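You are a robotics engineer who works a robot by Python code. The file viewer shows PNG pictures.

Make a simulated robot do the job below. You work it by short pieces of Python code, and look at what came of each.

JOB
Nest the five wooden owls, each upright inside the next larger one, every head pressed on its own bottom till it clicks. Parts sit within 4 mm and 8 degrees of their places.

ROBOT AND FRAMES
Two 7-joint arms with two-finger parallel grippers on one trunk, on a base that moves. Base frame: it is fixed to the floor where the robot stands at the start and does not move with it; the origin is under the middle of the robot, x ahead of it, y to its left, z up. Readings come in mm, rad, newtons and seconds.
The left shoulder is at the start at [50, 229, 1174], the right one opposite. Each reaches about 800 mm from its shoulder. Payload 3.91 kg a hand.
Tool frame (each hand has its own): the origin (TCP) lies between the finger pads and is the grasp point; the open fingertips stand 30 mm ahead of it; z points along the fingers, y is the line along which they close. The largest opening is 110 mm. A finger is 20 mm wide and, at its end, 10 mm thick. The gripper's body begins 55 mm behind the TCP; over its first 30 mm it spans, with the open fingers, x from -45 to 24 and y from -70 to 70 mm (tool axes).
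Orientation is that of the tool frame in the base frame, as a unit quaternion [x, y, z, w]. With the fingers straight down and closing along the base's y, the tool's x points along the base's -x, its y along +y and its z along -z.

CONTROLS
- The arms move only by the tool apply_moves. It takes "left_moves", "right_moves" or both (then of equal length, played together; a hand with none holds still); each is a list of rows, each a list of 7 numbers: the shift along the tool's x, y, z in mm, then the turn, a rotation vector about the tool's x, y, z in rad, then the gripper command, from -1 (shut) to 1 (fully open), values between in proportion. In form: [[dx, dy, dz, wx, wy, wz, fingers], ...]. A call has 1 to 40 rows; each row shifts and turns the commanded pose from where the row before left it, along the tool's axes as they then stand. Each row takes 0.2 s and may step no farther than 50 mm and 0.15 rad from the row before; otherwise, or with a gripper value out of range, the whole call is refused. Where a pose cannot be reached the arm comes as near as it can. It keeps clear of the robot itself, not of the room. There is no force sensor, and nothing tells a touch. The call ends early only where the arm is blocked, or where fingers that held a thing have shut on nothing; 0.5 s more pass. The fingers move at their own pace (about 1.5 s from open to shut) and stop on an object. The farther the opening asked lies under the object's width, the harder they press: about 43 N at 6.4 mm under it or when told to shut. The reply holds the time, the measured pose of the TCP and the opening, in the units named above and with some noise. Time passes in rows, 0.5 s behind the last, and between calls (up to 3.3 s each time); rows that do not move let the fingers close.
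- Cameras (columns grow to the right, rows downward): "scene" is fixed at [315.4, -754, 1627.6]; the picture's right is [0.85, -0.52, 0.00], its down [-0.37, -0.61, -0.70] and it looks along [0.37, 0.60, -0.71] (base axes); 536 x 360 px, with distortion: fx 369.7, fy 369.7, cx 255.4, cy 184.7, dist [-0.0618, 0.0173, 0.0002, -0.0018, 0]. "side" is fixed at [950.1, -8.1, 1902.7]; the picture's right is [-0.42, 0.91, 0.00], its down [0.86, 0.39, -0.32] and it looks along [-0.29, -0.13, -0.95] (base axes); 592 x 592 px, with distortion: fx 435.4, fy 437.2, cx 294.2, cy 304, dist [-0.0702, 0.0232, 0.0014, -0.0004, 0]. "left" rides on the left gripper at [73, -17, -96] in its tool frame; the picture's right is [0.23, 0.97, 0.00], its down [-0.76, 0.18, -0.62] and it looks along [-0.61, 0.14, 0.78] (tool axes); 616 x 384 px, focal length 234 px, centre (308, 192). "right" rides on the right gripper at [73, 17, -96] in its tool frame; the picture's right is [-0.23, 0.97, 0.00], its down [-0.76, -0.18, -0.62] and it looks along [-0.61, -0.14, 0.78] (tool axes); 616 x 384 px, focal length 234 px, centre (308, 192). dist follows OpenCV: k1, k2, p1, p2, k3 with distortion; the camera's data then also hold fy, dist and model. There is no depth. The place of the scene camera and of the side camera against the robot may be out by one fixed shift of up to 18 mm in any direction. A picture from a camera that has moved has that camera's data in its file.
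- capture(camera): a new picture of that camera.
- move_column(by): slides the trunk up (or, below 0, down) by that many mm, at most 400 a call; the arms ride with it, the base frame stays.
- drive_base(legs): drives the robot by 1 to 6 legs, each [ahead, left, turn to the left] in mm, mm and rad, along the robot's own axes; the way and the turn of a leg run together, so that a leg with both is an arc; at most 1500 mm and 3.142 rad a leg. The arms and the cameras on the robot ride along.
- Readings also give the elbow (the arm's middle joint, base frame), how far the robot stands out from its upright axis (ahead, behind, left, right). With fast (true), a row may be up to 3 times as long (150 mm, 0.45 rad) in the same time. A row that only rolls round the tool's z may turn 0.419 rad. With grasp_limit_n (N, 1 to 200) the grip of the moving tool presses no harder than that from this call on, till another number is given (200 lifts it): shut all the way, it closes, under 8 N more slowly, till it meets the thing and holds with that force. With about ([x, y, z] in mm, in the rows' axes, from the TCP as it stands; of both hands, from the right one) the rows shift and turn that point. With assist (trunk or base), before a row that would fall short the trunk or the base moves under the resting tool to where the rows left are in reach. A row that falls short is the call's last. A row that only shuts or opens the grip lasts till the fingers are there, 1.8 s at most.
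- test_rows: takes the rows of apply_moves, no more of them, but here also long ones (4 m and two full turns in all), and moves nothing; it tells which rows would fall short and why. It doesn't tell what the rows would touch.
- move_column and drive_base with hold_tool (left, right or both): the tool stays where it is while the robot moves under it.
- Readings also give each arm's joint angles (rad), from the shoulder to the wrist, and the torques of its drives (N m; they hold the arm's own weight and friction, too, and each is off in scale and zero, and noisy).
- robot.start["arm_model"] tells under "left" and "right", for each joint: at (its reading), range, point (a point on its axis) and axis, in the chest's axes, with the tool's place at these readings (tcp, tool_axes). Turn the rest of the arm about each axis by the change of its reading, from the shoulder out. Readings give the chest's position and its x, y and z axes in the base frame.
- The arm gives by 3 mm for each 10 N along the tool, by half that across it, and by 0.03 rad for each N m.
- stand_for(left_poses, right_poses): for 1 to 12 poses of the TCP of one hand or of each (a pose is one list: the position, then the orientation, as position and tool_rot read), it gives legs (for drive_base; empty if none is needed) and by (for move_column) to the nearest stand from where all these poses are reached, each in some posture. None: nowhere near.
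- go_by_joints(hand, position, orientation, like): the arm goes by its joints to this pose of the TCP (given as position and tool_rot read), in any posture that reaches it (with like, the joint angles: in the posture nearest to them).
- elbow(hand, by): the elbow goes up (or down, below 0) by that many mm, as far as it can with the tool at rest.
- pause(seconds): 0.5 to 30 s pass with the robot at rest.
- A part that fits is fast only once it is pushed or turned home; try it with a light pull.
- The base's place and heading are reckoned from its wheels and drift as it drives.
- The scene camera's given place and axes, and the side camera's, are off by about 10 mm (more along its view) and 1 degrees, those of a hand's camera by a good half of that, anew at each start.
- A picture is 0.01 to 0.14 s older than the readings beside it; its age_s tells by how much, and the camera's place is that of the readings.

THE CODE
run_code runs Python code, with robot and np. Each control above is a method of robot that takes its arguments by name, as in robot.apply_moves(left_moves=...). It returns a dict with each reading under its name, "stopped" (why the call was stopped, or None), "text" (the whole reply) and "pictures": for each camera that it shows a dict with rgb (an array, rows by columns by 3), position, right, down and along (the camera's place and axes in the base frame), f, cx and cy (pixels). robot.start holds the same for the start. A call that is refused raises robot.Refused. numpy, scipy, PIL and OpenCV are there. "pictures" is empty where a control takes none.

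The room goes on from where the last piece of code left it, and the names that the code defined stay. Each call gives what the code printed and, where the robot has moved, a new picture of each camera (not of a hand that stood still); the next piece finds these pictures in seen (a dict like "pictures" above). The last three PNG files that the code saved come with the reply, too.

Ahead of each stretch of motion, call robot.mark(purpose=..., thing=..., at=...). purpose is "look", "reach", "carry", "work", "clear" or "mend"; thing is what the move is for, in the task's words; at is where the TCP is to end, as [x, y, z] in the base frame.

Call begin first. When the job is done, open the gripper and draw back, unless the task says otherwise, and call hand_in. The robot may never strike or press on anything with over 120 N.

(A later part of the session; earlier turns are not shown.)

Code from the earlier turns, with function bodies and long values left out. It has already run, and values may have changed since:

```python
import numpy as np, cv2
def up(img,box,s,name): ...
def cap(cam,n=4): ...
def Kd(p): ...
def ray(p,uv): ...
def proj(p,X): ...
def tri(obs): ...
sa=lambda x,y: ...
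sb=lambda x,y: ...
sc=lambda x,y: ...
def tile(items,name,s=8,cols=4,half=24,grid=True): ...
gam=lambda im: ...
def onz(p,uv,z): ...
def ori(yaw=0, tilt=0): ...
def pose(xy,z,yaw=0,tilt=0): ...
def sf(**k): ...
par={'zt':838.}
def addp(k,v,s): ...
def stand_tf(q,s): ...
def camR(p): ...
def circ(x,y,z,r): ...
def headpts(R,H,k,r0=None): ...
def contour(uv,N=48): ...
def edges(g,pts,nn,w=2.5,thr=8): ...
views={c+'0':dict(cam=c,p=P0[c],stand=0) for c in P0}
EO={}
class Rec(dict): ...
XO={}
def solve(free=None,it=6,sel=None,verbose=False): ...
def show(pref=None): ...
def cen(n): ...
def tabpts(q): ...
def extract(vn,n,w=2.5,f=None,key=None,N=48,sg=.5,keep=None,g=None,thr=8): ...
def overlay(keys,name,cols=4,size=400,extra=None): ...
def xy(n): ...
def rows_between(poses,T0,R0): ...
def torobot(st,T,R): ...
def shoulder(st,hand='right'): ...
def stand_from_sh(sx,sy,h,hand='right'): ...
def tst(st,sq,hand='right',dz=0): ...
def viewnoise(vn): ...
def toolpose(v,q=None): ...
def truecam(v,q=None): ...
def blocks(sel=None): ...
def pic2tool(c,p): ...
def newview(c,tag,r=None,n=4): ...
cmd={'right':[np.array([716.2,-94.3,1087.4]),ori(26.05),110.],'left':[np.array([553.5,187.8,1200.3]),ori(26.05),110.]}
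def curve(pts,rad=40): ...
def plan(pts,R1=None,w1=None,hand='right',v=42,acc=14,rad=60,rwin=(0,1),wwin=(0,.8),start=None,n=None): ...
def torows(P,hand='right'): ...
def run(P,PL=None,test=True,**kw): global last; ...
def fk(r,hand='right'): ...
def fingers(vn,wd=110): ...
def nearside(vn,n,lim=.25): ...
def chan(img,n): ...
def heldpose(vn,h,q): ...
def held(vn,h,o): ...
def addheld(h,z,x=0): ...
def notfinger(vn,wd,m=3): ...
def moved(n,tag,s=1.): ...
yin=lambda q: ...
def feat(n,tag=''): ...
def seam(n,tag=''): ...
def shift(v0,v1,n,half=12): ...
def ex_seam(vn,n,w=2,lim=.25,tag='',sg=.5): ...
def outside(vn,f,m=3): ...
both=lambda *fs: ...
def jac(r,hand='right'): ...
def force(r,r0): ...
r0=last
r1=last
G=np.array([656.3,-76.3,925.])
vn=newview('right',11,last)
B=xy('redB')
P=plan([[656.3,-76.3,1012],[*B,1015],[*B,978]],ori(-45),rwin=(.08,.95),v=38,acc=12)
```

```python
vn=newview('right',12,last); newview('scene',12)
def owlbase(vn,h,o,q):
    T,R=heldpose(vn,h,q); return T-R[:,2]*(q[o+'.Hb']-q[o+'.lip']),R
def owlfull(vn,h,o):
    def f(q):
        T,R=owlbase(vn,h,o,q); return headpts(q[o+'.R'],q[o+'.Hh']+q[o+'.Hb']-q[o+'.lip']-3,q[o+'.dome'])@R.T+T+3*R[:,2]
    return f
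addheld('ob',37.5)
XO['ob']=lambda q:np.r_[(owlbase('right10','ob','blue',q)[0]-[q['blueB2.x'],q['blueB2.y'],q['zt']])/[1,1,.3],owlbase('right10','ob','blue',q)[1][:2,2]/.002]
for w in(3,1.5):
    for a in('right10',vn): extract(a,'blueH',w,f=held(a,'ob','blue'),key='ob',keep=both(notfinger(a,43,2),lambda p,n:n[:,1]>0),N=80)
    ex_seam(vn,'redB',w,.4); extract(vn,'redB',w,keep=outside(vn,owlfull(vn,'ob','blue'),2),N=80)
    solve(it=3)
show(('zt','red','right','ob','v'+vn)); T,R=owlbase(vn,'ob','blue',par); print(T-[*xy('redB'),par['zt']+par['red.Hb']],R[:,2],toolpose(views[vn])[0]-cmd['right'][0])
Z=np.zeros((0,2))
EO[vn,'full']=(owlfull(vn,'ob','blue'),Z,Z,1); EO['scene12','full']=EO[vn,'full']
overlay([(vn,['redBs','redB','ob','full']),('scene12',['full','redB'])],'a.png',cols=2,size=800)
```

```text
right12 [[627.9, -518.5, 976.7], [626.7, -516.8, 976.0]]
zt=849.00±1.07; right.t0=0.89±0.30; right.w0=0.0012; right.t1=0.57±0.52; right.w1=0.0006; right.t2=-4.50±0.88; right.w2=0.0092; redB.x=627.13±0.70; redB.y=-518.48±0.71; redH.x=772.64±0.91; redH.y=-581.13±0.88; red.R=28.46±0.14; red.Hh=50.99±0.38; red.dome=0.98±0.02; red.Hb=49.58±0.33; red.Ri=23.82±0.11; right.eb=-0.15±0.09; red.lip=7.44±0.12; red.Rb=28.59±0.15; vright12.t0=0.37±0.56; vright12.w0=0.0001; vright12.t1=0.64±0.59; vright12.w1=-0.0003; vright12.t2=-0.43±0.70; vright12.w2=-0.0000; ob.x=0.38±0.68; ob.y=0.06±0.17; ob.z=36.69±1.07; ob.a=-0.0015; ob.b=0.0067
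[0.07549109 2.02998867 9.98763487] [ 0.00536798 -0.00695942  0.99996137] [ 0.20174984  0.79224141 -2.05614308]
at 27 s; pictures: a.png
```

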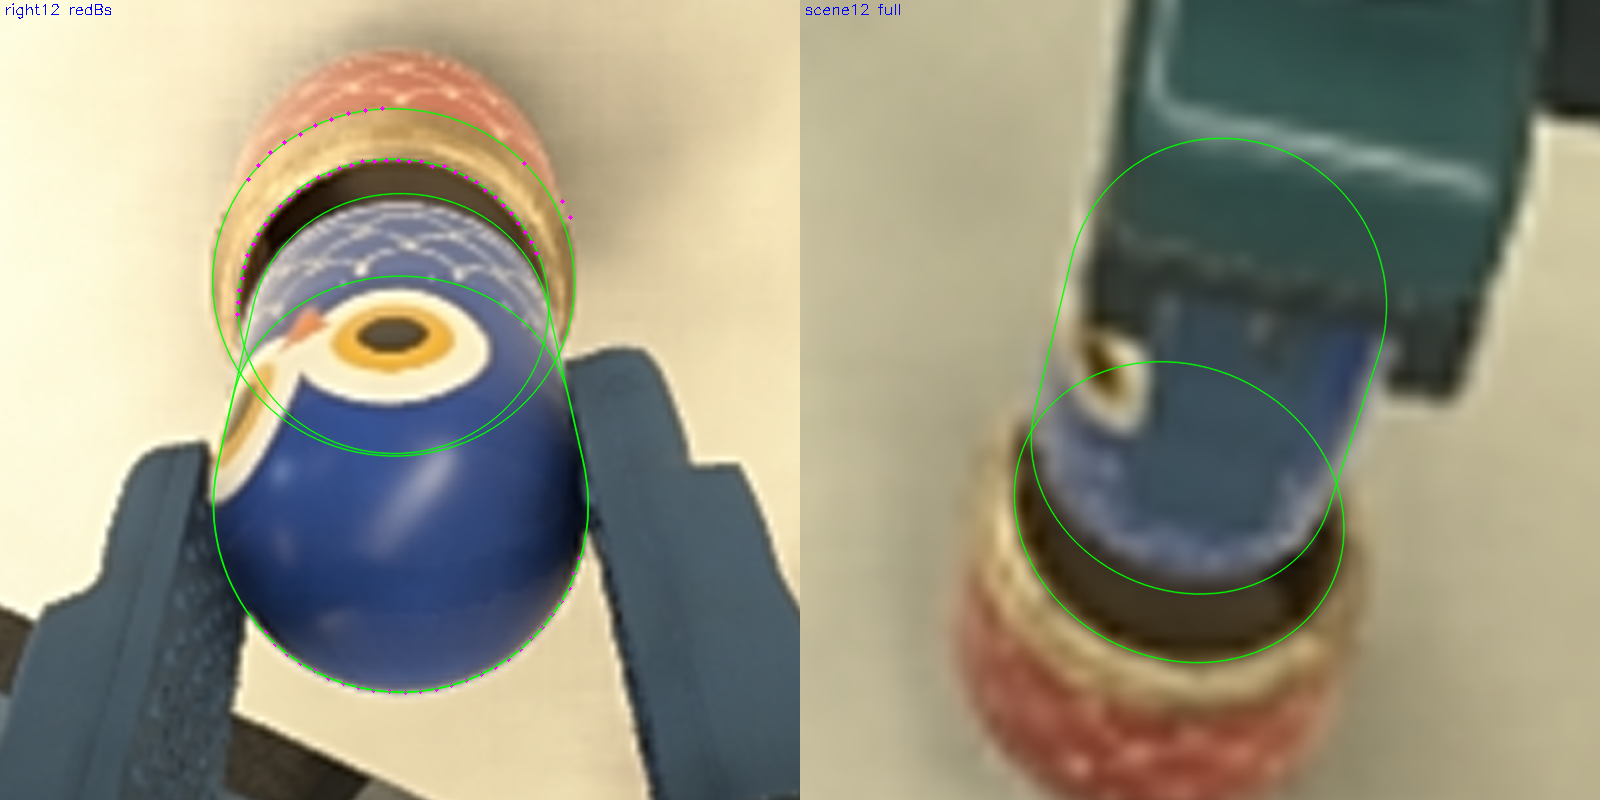

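```python
r0=last
G=np.array([627.4,-519.5,931.8])
robot.mark(purpose='carry',thing='blue owl',at=G.tolist())
P=plan([[*G[:2],972],G],v=12,acc=6,rad=3); P.append([G,P[-1][1],0.]); P.append([G,P[-1][1],50.])
run(P); print('F',force(last,r0))
vn=newview('right',13,last); tile([(views[vn]['p']['rgb'],(305,150),vn)],'a.png',s=8,cols=1,half=56)
```

```text
rows 8 t 28.5 stopped None cmd [ 627.4 -519.5  931.8] err [-1.8 -0.5 -1.9] rot [0.002 0.004 0.004] width 49.9
 q [1.311, 2.213, -1.689, 1.634, 1.714, -1.239, 0.623] tau [-2.42, 3.06, 6.47, -1.21, 0.05, 0.13, -0.01] chest [238.1, 34.3, 1173.6]
F [-1.5  0.5  1.9]
right13 [[627.2, -519.8, 932.0], [625.6, -520.0, 929.9]]
at 29 s; pictures: scene, right, side, a.png
```

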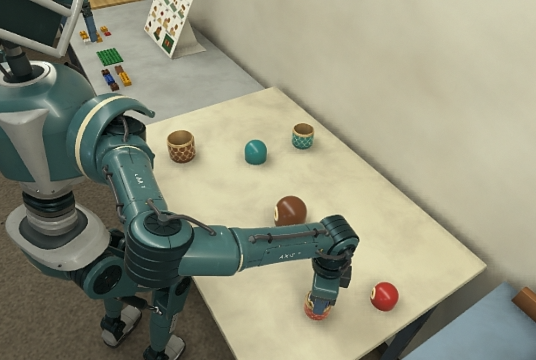

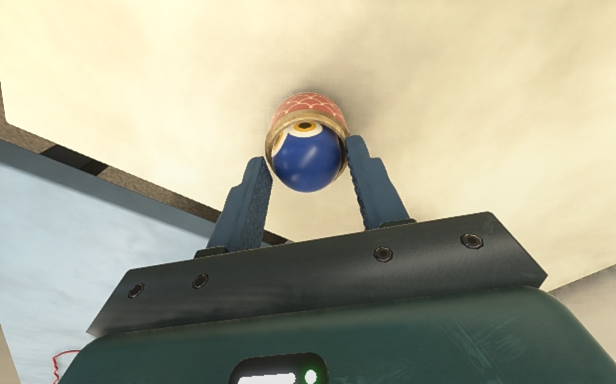

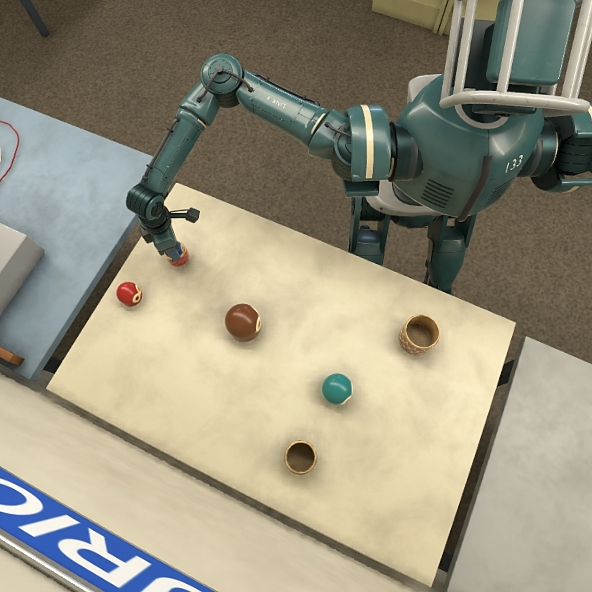

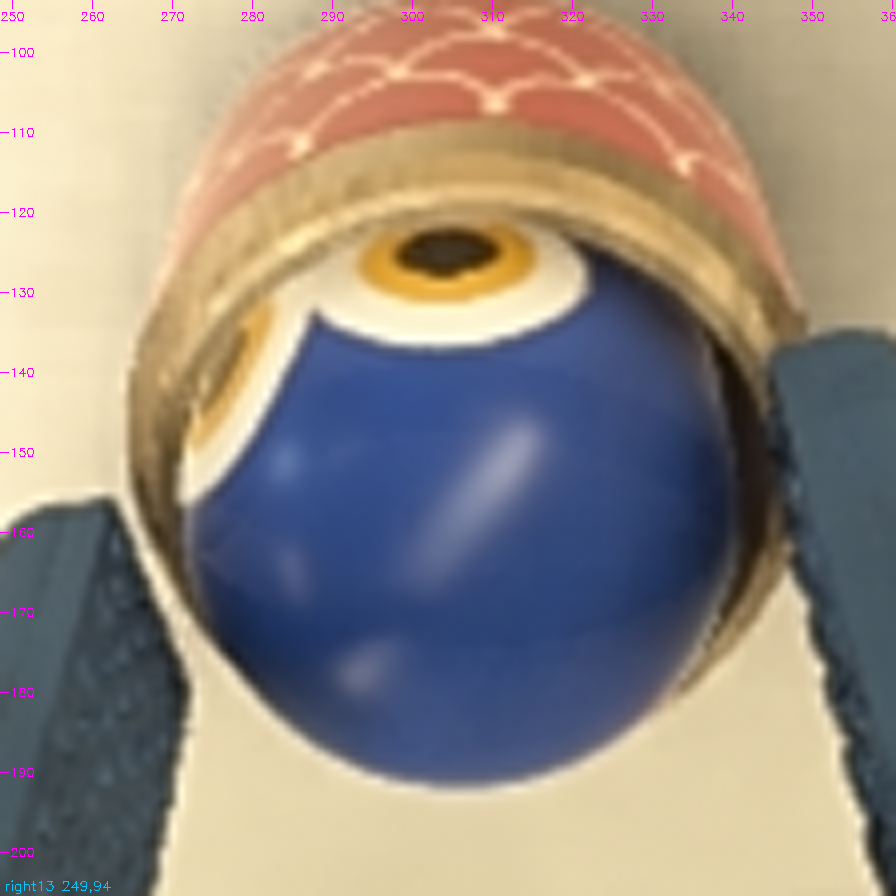

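```python
def inner(o,n):
    k='in'+o; addp(k+'.x',par[n+'.x'],2);addp(k+'.y',par[n+'.y'],2);addp(k+'.z',4.8,5)
    return lambda q:headpts(q[o+'.R'],q[o+'.Hh'],q[o+'.dome'])+np.array([q[k+'.x'],q[k+'.y'],q['zt']+q[k+'.z']+q[o+'.Hb']-q[o+'.lip']])
fin=inner('blue','redB'); moved('redB','2',2.)
for w in(3,1.5):
    extract(vn,'blueH',w,f=fin,key='in',keep=lambda p,n:n[:,1]>.6,N=80); ex_seam(vn,'redB',w,.4,'2'); solve(it=2)
show(('inblue','redB'))
H=xy('redH')
robot.mark(purpose='reach',thing='red owl head',at=[*map(float,H),893.])
P=plan([[*G[:2],975],[*H,977],[*H,946]],ori(-50),82,rwin=(.15,.95),wwin=(.1,.7))
run(P);
```

```text
redB.x=627.19±0.67; redB.y=-518.46±0.69; inblue.x=625.75±0.99; inblue.y=-518.58±1.33; inblue.z=5.61±1.96; redB2.x=627.51±0.78; redB2.y=-517.98±0.85
rows 8 t 30.5 stopped None cmd [ 772.7 -581.1  946. ] err [ 0.9  1.3 -0.9] rot [0.004 0.    0.004] width 81.7
 q [1.211, 1.653, -1.478, 0.75, 1.791, -1.412, 0.407] tau [2.75, 6.06, 4.53, -1.3, 0.04, 0.12, 0.0] chest [238.2, 34.3, 1173.6]
at 31 s; pictures: scene, right, side
```

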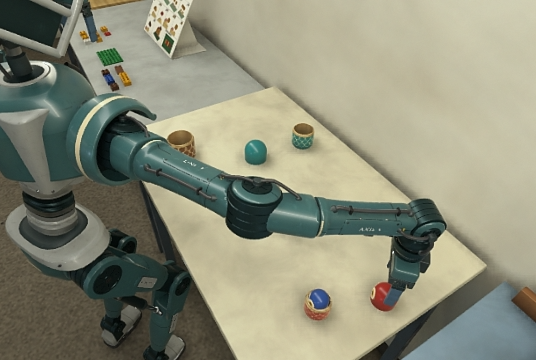

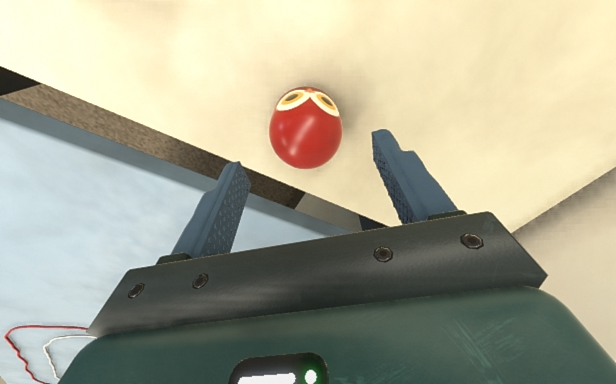

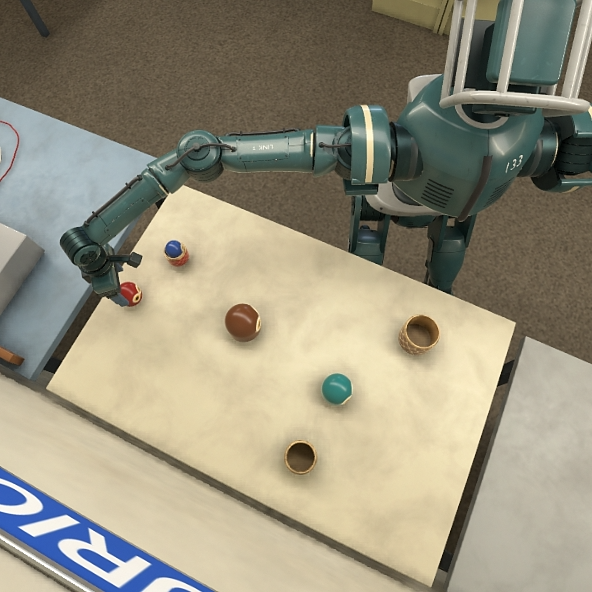

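```python
vn=newview('right',14,last); newview('scene',14); newview('side',14)
for w in(4,2):
    extract(vn,'redH',w,keep=notfinger(vn,82),N=64); solve(it=3)
show(('zt','red','right','v'+vn)); print(toolpose(views[vn])[0]-cmd['right'][0])
for c in('scene14','side14'): EO[c,'in']=(fin,Z,Z,1); EO[c,'redBs']=(seam('redB','2'),Z,Z,1)
overlay([(vn,'redH'),('right13',['in','redBs']),('scene14',['in','redBs']),('side14',['in','redBs'])],'a.png',cols=2,size=600)
```

```text
right14 [[773.4, -581.1, 946.3], [773.6, -579.8, 945.1]]
zt=848.89±1.02; right.t0=0.92±0.29; right.w0=0.0005; right.t1=0.47±0.52; right.w1=0.0006; right.t2=-4.35±0.85; right.w2=0.0090; redB.x=627.36±0.54; redB.y=-518.55±0.58; redH.x=772.96±0.67; redH.y=-581.22±0.68; red.R=28.44±0.13; red.Hh=51.24±0.36; red.dome=0.98±0.02; red.Hb=49.70±0.32; red.Ri=23.83±0.11; right.eb=-0.15±0.09; red.lip=7.43±0.12; red.Rb=28.62±0.14; redB2.x=627.60±0.77; redB2.y=-517.90±0.83; vright14.t0=-0.23±0.56; vright14.w0=-0.0004; vright14.t1=0.04±0.56; vright14.w1=0.0001; vright14.t2=-0.28±0.50; vright14.w2=0.0000
[ 0.57637576  0.68241736 -0.56350405]
at 31 s; pictures: a.png
```

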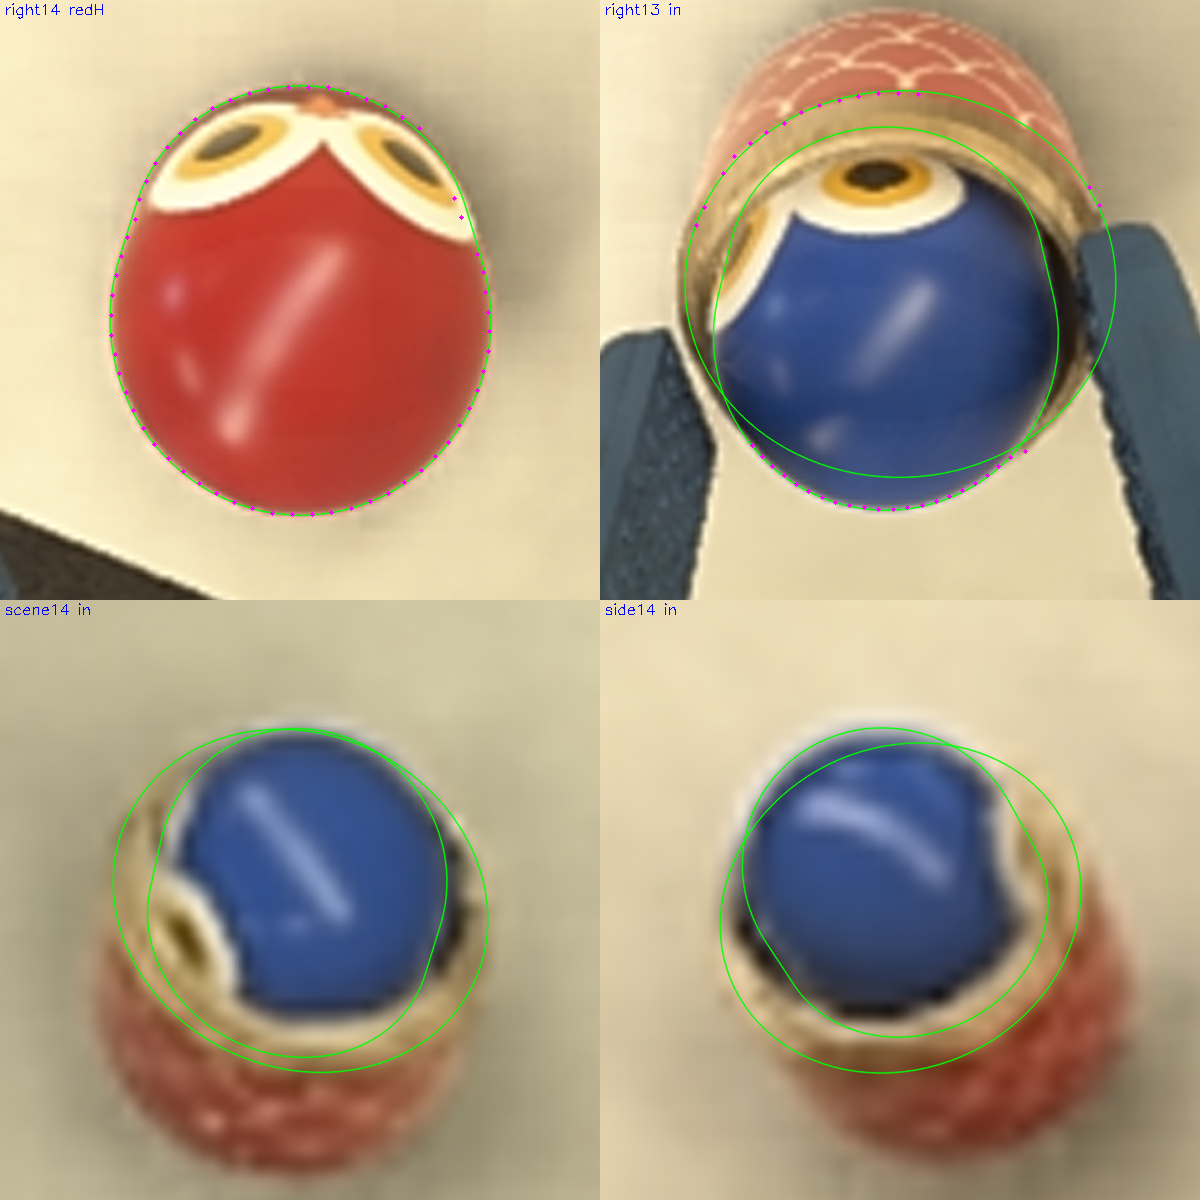

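```python
EO.pop(('right13','redBs'))
G=np.array([772.4,-581.9,895.3])
robot.mark(purpose='reach',thing='red owl head',at=G.tolist())
P=plan([G],w1=70,wwin=(0,1)); P.append([G,P[-1][1],0.])
run(P);
```

```text
rows 5 t 32.7 stopped None cmd [ 772.4 -581.9  895.3] err [-3.6  1.3  0.3] rot [0.004 0.    0.004] width 55.7
 q [1.114, 1.602, -1.621, 0.698, 1.986, -1.264, 0.356] tau [3.19, 7.69, 3.89, -2.52, 0.05, 0.12, -0.03] chest [238.1, 34.3, 1173.6]
at 33 s; pictures: scene, right, side
```

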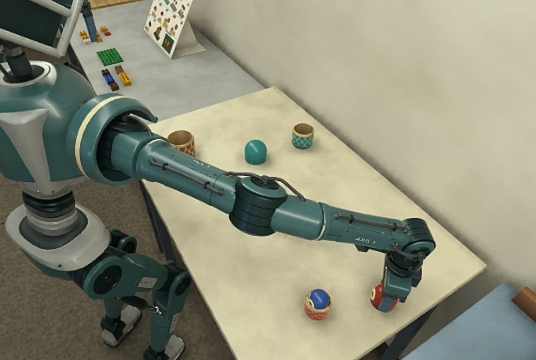

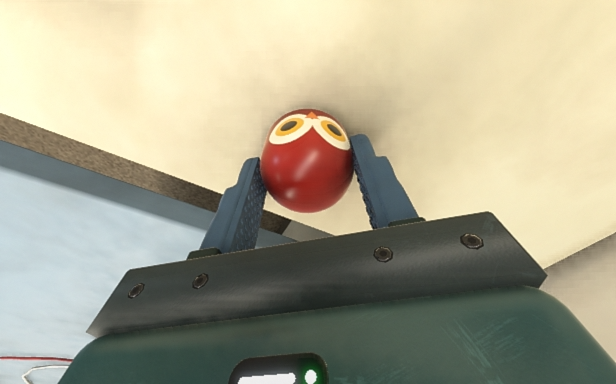

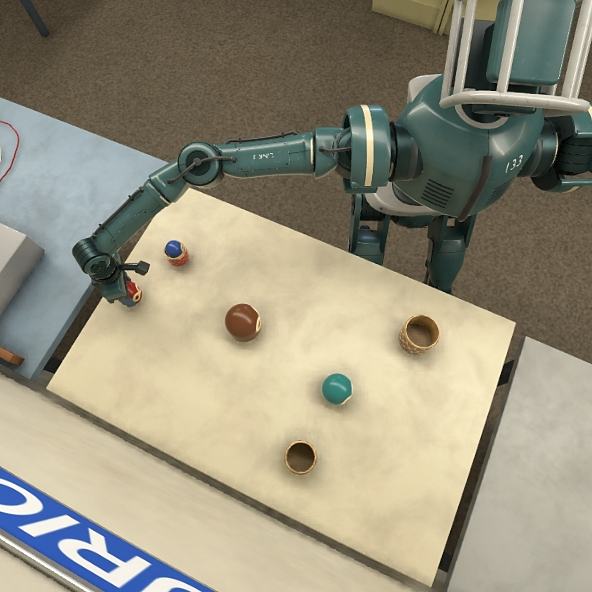

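```python
newview('right',15,last)
B=xy('redB')+[.3,-.3]
robot.mark(purpose='carry',thing='red owl head',at=[*map(float,B),937.])
P=plan([[*G[:2],992],[*B,992],[*B,962]],ori(-40),rwin=(.15,.9),rad=40)
run(P);
```

```text
right15 [[769.9, -582.5, 894.7], [768.8, -580.6, 895.6]]
rows 10 t 35.2 stopped None cmd [ 627.7 -518.9  962. ] err [-1.3 -0.6 -1.4] rot [ 0.006 -0.002  0.   ] width 55.7
 q [1.332, 2.243, -1.597, 1.649, 1.71, -1.346, 0.541] tau [-2.65, 3.35, 6.48, -0.92, 0.03, 0.24, 0.03] chest [238.0, 33.8, 1172.9]
at 35 s; pictures: scene, right, side
```

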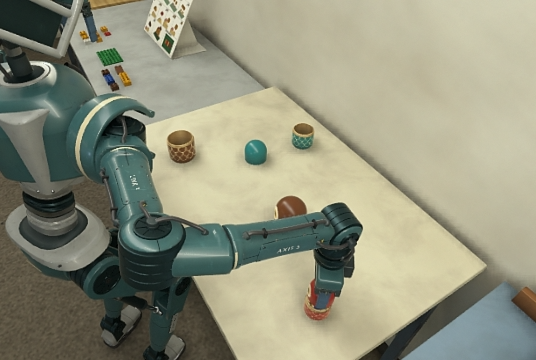

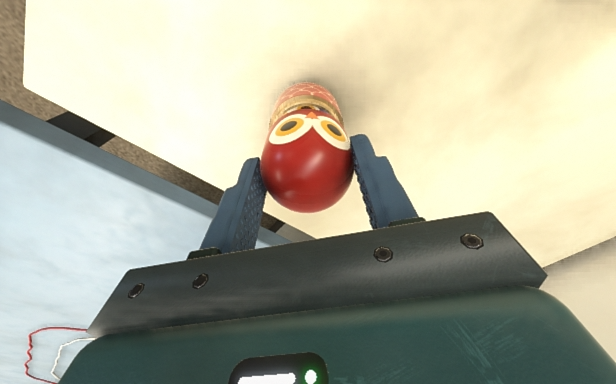

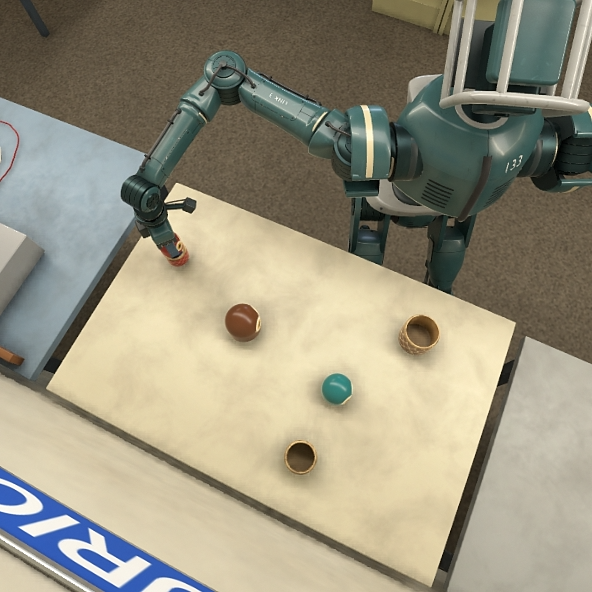

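```python
vn=newview('right',16,last)
def ex_seam(vn,n,w=2,lim=.25,tag='',sg=.5):
    f=views[vn]['p']['rgb'].astype(float)
    g={'redB':-f[...,1],'tealB':-f[...,0],'brownB':-f[...,1]}.get(n,-chan(f,''))
    extract(vn,n,w,f=seam(n,tag),key=n+'s',keep=nearside(vn,n,lim),g=g,N=80,sg=sg,thr=6)
def headfit(o,h,vg,vn,z,tag='2'):
    n=o+'B'; wd=2*par[o+'.R']; addheld(h,z)
    XO[h]=lambda q:np.r_[(heldpose(vg,h,q)[0]-[q[o+'H.x'],q[o+'H.y'],q['zt']])/[1.5,1.5,.3],heldpose(vg,h,q)[1][:2,2]/.004]
    for w in(3,1.5):
        for a in(vg,vn): extract(a,o+'H',w,f=held(a,h,o),key=h,keep=both(notfinger(a,wd,2),lambda p,nn:(nn[:,1]>0)|(a==vg)),N=80)
        ex_seam(vn,n,w,.4,tag)
        solve(it=3)
    show(('zt',o,h,'v'+vn)); T,R=heldpose(vn,h,par); d=T-[*xy(n+tag),par['zt']+par[o+'.Hb']-par[o+'.lip']]
    print('off seat',d,'axis',R[:,2],'tool-cmd',toolpose(views[vn])[0]-cmd['right'][0])
    EO[vn,n]=(feat(n,tag),Z,Z,1)
    overlay([(vg,h),(vn,[n+'s',n,h])],'a.png',cols=2,size=800); return d
d=headfit('red','hr','right15',vn,46)
```

```text
right16 [[627.3, -520.2, 961.2], [626.4, -519.5, 960.6]]
zt=848.97±0.95; redB.x=627.13±0.52; redB.y=-518.52±0.55; redH.x=772.64±0.63; redH.y=-581.22±0.64; red.R=28.41±0.13; red.Hh=51.29±0.31; red.dome=0.98±0.01; red.Hb=49.70±0.32; red.Ri=23.82±0.11; red.lip=7.46±0.12; red.Rb=28.58±0.15; redB2.x=627.53±0.82; redB2.y=-517.66±0.84; vright16.t0=-0.07±0.75; vright16.w0=-0.0001; vright16.t1=-0.14±0.75; vright16.w1=-0.0001; vright16.t2=-0.10±0.78; vright16.w2=0.0000; hr.x=-1.19±0.44; hr.y=0.05±0.14; hr.z=46.67±0.94; hr.a=0.0007; hr.b=-0.0031
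off seat [ 0.29263086 -2.79696935 22.92130854] axis [-0.00366692 -0.0029384   0.99998896] tool-cmd [-0.86279913 -1.13240724 -1.18829327]
at 35 s; pictures: a.png
```

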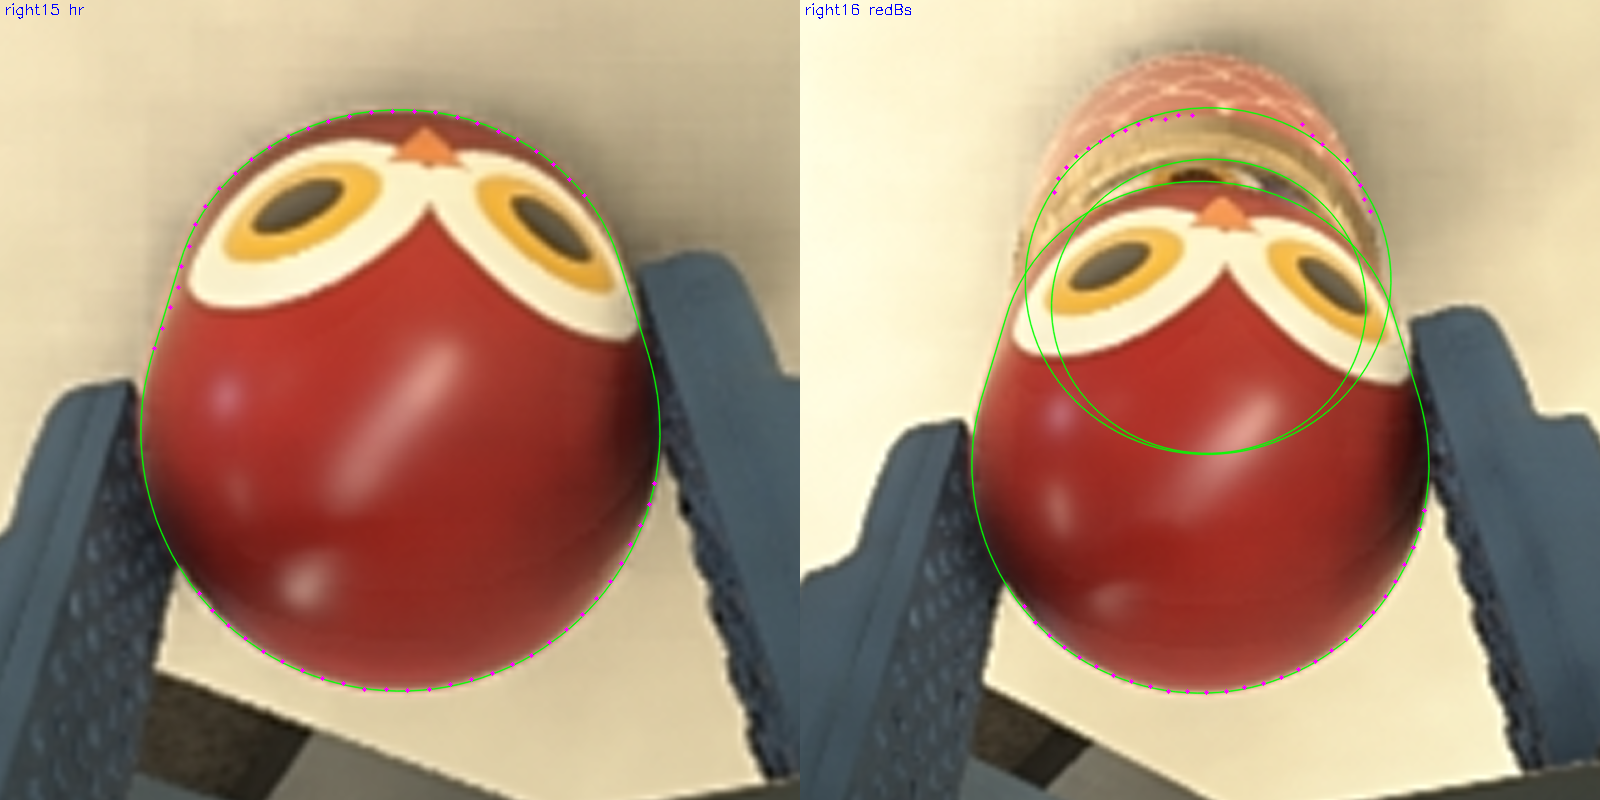

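```python
def ex_seam(vn,n,w=2,lim=.25,tag='',sg=.5):
    f=views[vn]['p']['rgb'].astype(float)
    g={'redB':300*(f[...,0]-f[...,1])/(f[...,0]+f[...,1]+1)-120*(f[...,1]-f[...,2])/(f[...,1]+f[...,2]+1),'tealB':-f[...,0],'brownB':-f[...,1]}.get(n,-chan(f,''))
    extract(vn,n,w,f=seam(n,tag),key=n+'s',keep=nearside(vn,n,lim),g=g,N=80,sg=sg,thr=5)
par['redB2.x']=par['redB.x'];par['redB2.y']=par['redB.y']
for w in(3,2):
    ex_seam('right12','redB',w,.5); ex_seam('right13','redB',w,.5,'2'); ex_seam(vn,'redB',w,.5,'2')
    solve(it=3)
def off(o,h,vn,tag='2'):
    T,R=heldpose(vn,h,par); d=T-[*xy(o+'B'+tag),par['zt']+par[o+'.Hb']-par[o+'.lip']]
    print('off seat',d,'axis',R[:,2],'tool-cmd',toolpose(views[vn])[0]-cmd['right'][0]); return d
show(('red','hr')); d=off('red','hr',vn)
EO['right13','redB']=(feat('redB','2'),Z,Z,1)
overlay([('right12',['redBs','redB']),('right13',['redBs','redB']),(vn,['redBs','redB'])],'a.png',cols=3,size=600)
```

```text
redB.x=627.09±0.52; redB.y=-518.58±0.55; redH.x=772.57±0.63; redH.y=-581.29±0.64; red.R=28.40±0.13; red.Hh=51.30±0.31; red.dome=0.98±0.01; red.Hb=49.66±0.32; red.Ri=23.79±0.11; red.lip=7.49±0.11; red.Rb=28.54±0.14; redB2.x=626.78±0.61; redB2.y=-519.00±0.65; hr.x=-1.18±0.44; hr.y=0.06±0.14; hr.z=46.67±0.94; hr.a=0.0007; hr.b=-0.0031
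off seat [ 1.30673275 -0.81511522 23.34807017] axis [-0.00356843 -0.00325766  0.99998833] tool-cmd [-0.59168748 -0.52084584 -0.91743732]
at 35 s; pictures: a.png
```

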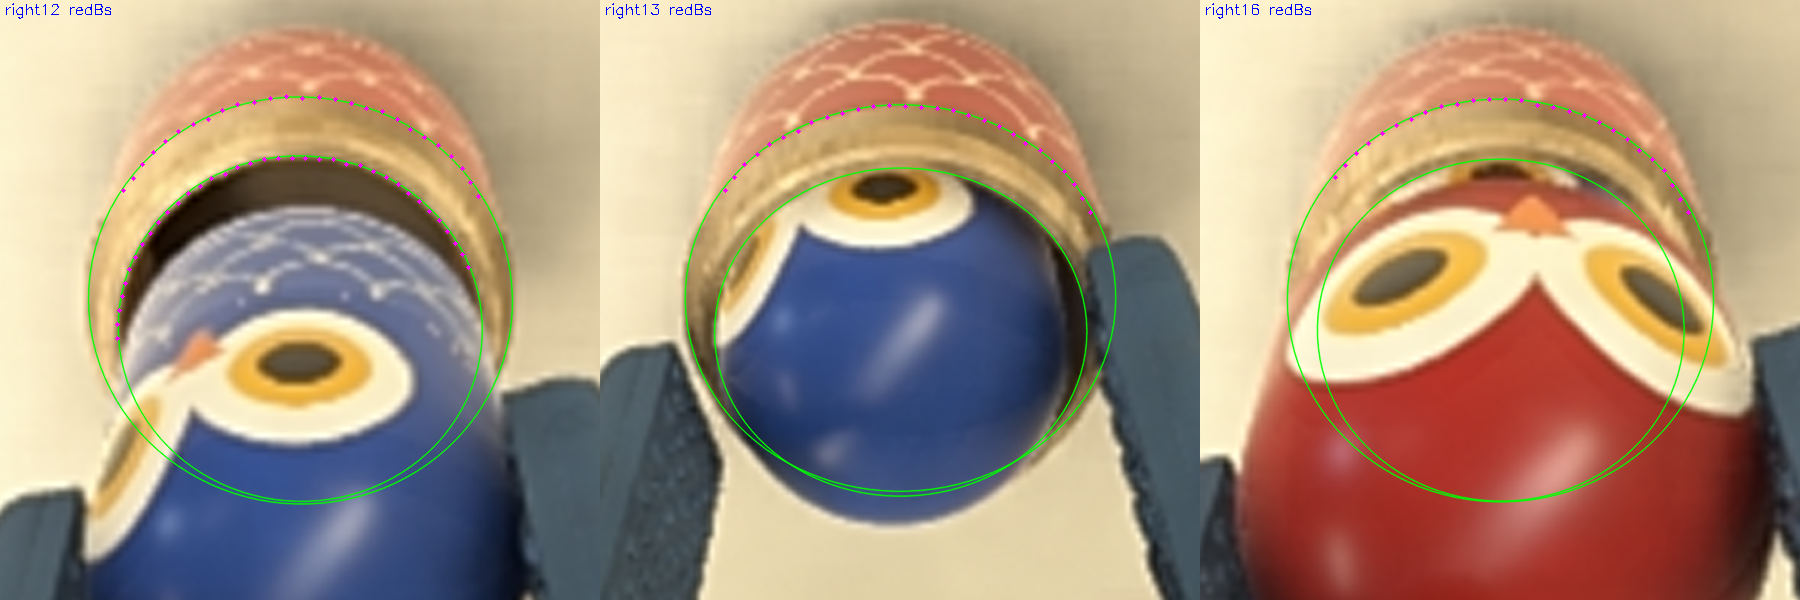

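```python
def press(d,thing,depth=9):
    r0=last; G=cmd['right'][0]-d
    robot.mark(purpose='carry',thing=thing,at=G.tolist())
    run(plan([G+[0,0,min(d[2]-4,16)],G],v=8,acc=6,rad=3)); F=force(last,r0); print('F',F,'fk',fk(last)[0]-fk(r0)[0])
    if F[2]>14: print('early contact'); return
    r1=last; G2=G-[0,0,depth]
    robot.mark(purpose='work',thing=thing,at=G2.tolist())
    run(plan([G2],v=3.5,acc=7)); print('F',force(last,r0),'fk',fk(last)[0]-fk(r1)[0])
r0=last
press(d,'red owl head',9.5)
vn=newview('right',17,last); newview('scene',17)
tile([(views[a]['p']['rgb'],(307,150),a) for a in('right16',vn)],'a.png',s=6,cols=2,half=68)
tile([(views['scene17']['p']['rgb'],(319,298),'')],'b.png',s=12,cols=1,half=28)
```

```text
rows 5 t 36.5 stopped None cmd [ 626.4 -518.   938.7] err [-1.5  0.2 -0.5] rot [ 0.005 -0.004  0.   ] width 55.7
 q [1.367, 2.232, -1.674, 1.651, 1.684, -1.297, 0.548] tau [-2.64, 2.16, 5.27, -1.29, 0.0, 0.21, -0.06] chest [237.9, 33.9, 1172.6]
F [-2.1  1.1  6. ] fk [ -1.3720226    2.05541693 -23.15536713]
rows 3 t 37.4 stopped None cmd [ 626.4 -518.   929.2] err [-1.7  0.7  7.6] rot [ 0.003 -0.01  -0.004] width 55.3
 q [1.368, 2.231, -1.688, 1.644, 1.684, -1.279, 0.546] tau [-3.46, 0.54, 0.49, -0.9, -0.12, 0.17, -0.07] chest [235.8, 36.9, 1173.8]
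F [-2.8  1.6 22.3] fk [-2.02156558  0.16530776 -1.2421452 ]
right17 [[625.3, -517.4, 935.9], [624.7, -517.3, 936.8]]
at 37 s; pictures: scene, right, side, a.png, b.png
```

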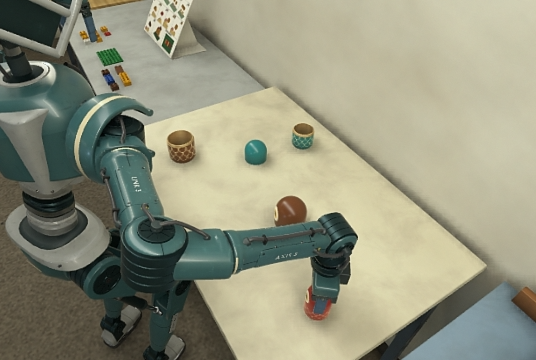

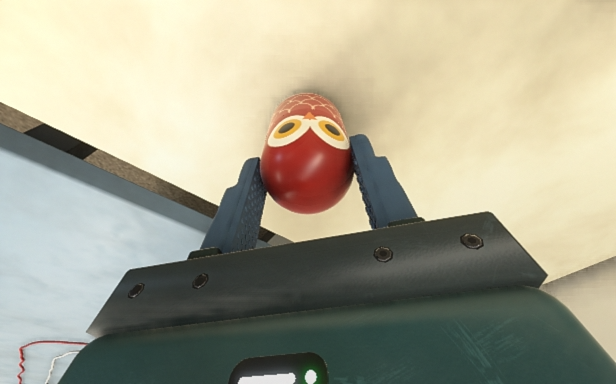

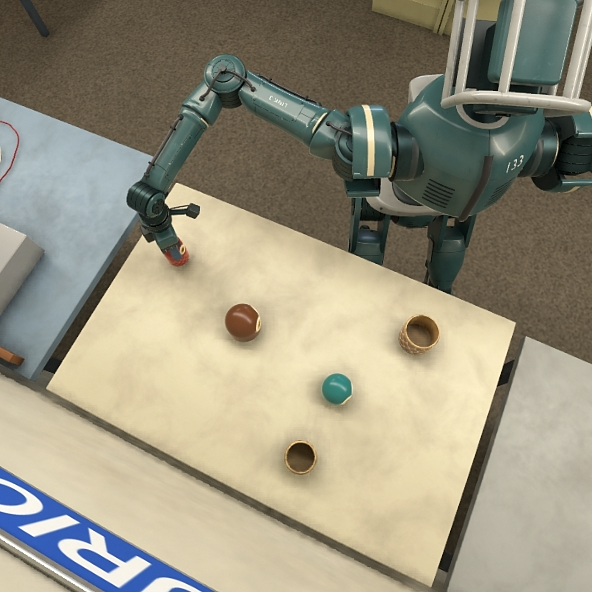

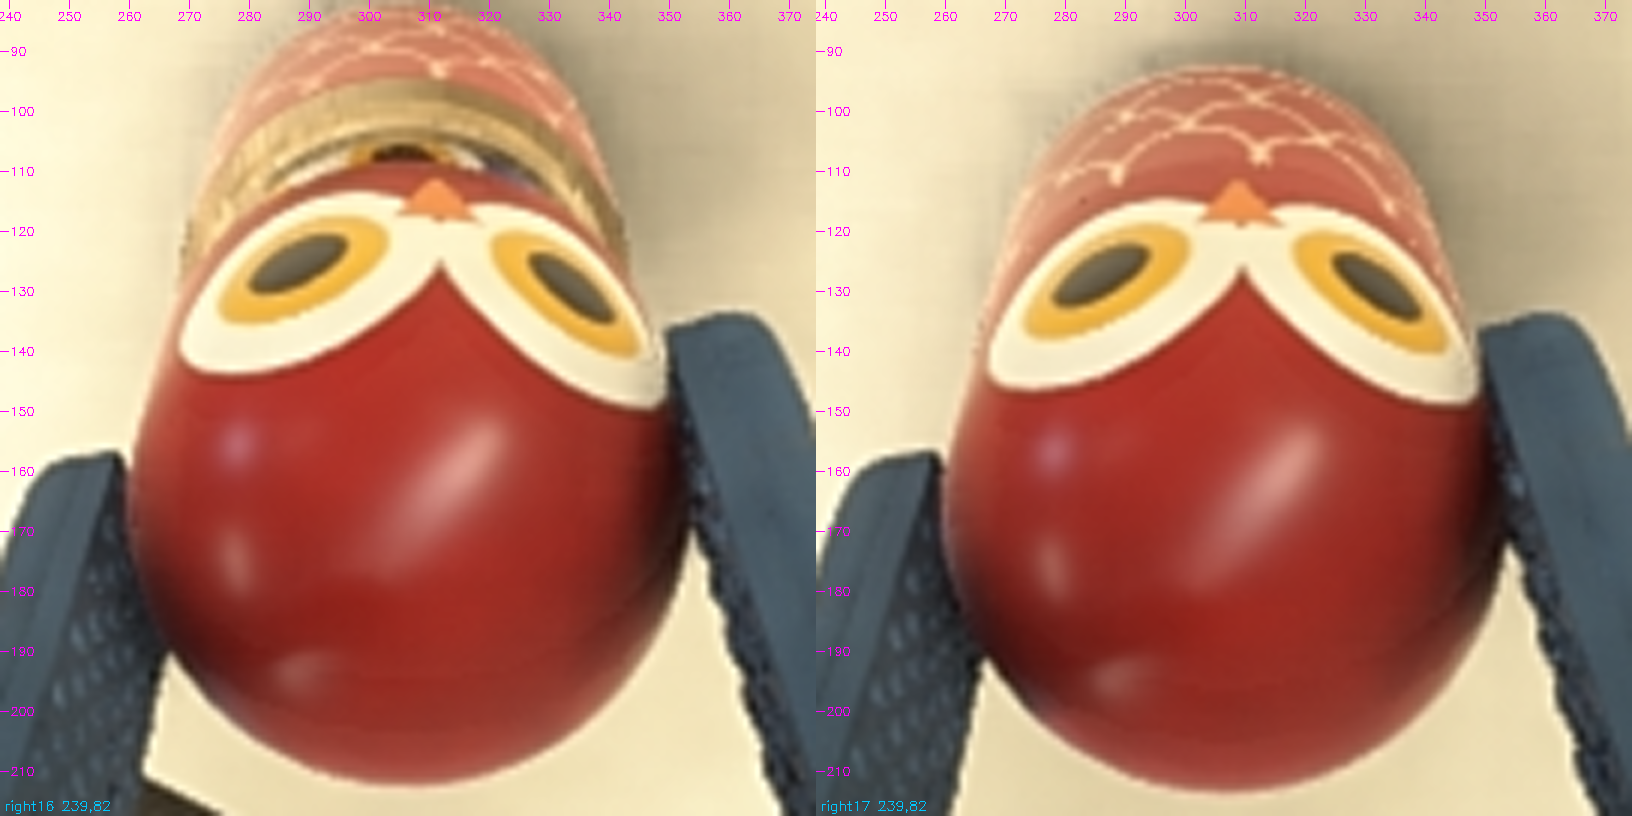

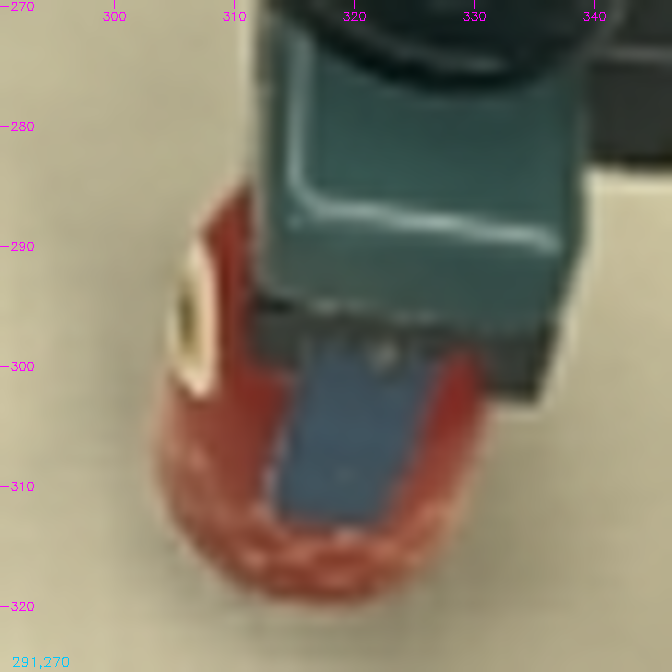

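```python
G=cmd['right'][0].copy(); G[2]=946
robot.mark(purpose='work',thing='red owl head',at=G.tolist())
run(plan([G],v=8,acc=10)); print('F',force(last,r0))
vn=newview('right',18,last); tile([(views[a]['p']['rgb'],(307,150),a) for a in('right17',vn)],'a.png',s=6,cols=2,half=68)
B=xy('tealB'); print(B,np.linalg.norm(B-shoulder((238,34,26))))
for yw in (15,35):
    P=plan([[*G[:2],1035],[*B,1038],[*B,1010]],ori(yw),rwin=(.08,.95),v=38,acc=12)
    P2=P+[[np.array([*B,940]),ori(yw),0]]
    print(len(P),robot.test_rows(right_moves=torows(P2))['text'])
```

```text
rows 3 t 38.3 stopped None cmd [ 626.4 -518.   946. ] err [-0.5  1.  -2.1] rot [ 0.006 -0.002  0.   ] width 55.3
 q [1.354, 2.236, -1.653, 1.651, 1.691, -1.309, 0.546] tau [-2.87, 3.09, 6.94, -0.93, 0.11, 0.08, -0.04] chest [236.8, 33.3, 1173.7]
F [-0.1 -0.4 -1. ]
right18 [[627.1, -517.9, 945.3], [625.9, -517.0, 943.9]]
[957.65007626 -22.6208919 ] 588.2590089492073
21 every row is in reach
21 every row is in reach
at 38 s; pictures: scene, right, side, a.png
```

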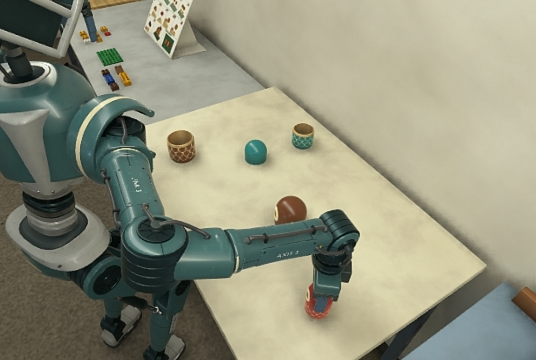

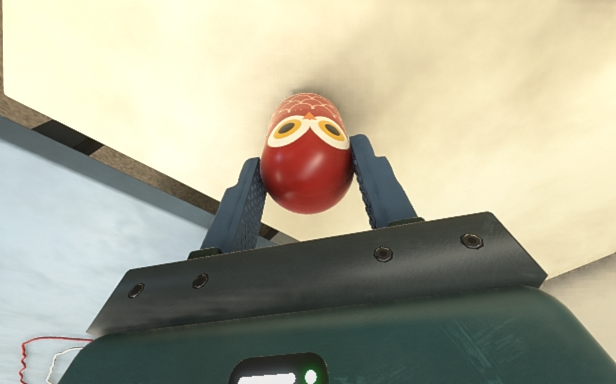

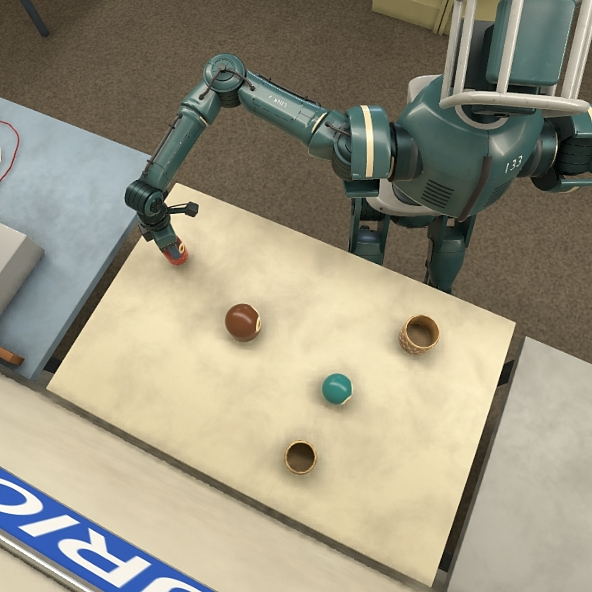

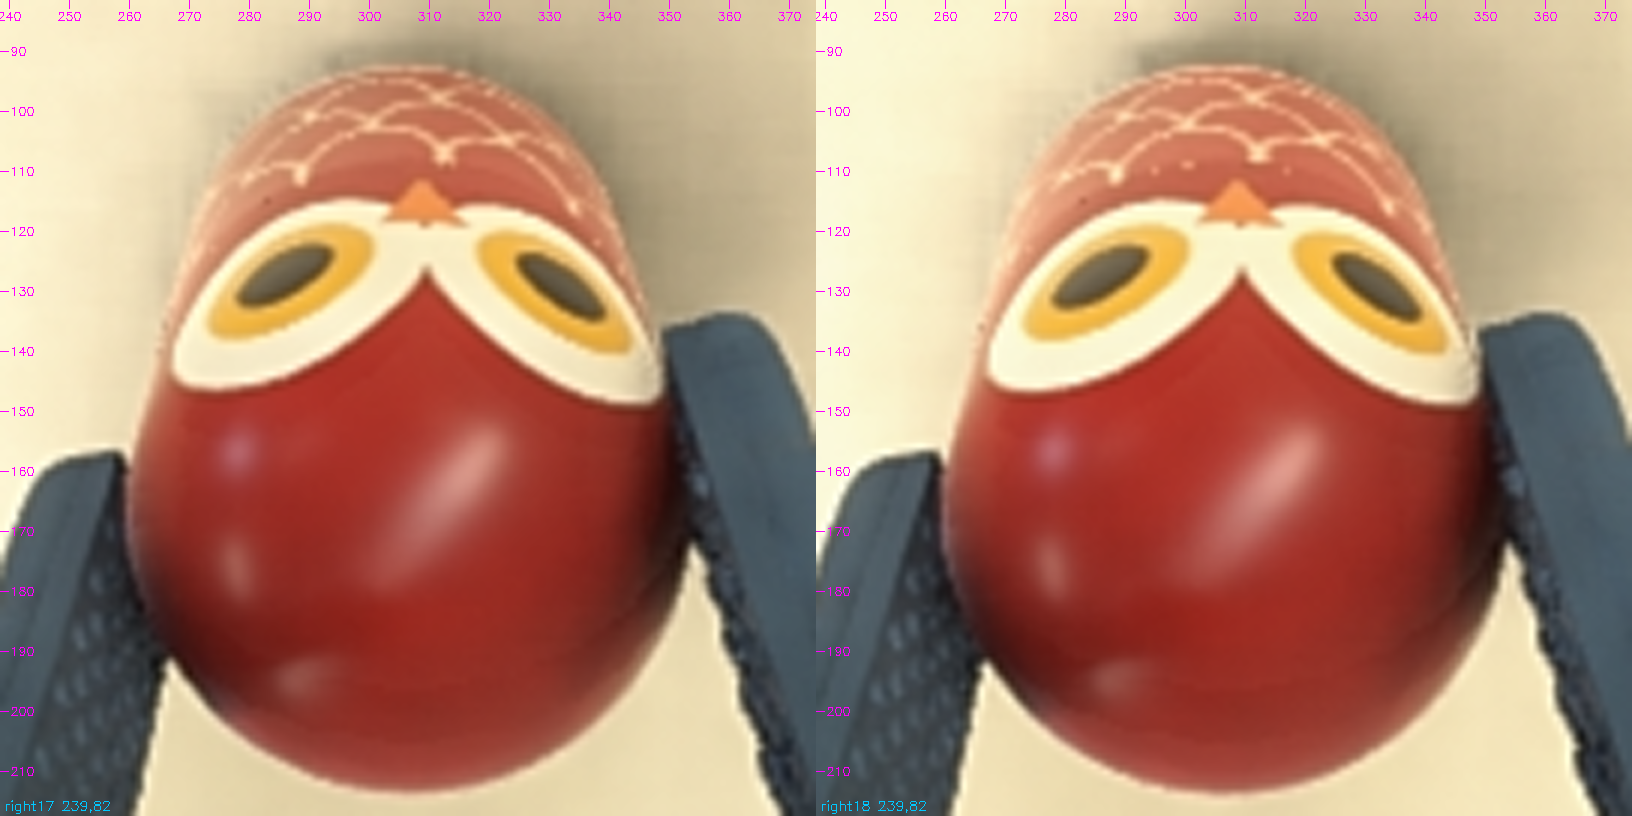

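```python
B=xy('tealB')+[-.8,-.6]
robot.mark(purpose='carry',thing='red owl',at=[*map(float,B),942.])
P=plan([[*G[:2],1035],[*B,1038],[*B,1010]],ori(35),rwin=(.08,.95),v=38,acc=12)
run(P);
```

```text
rows 21 t 42.9 stopped None cmd [ 956.9  -23.2 1010. ] err [-0.3  0.8 -0.2] rot [ 0.006 -0.    -0.003] width 55.3
 q [1.475, 0.553, -1.155, 0.695, 1.237, -1.733, -0.058] tau [16.65, 0.92, 4.62, 1.9, 0.02, 0.22, 0.05] chest [238.1, 32.7, 1173.6]
at 43 s; pictures: scene, right, side
```

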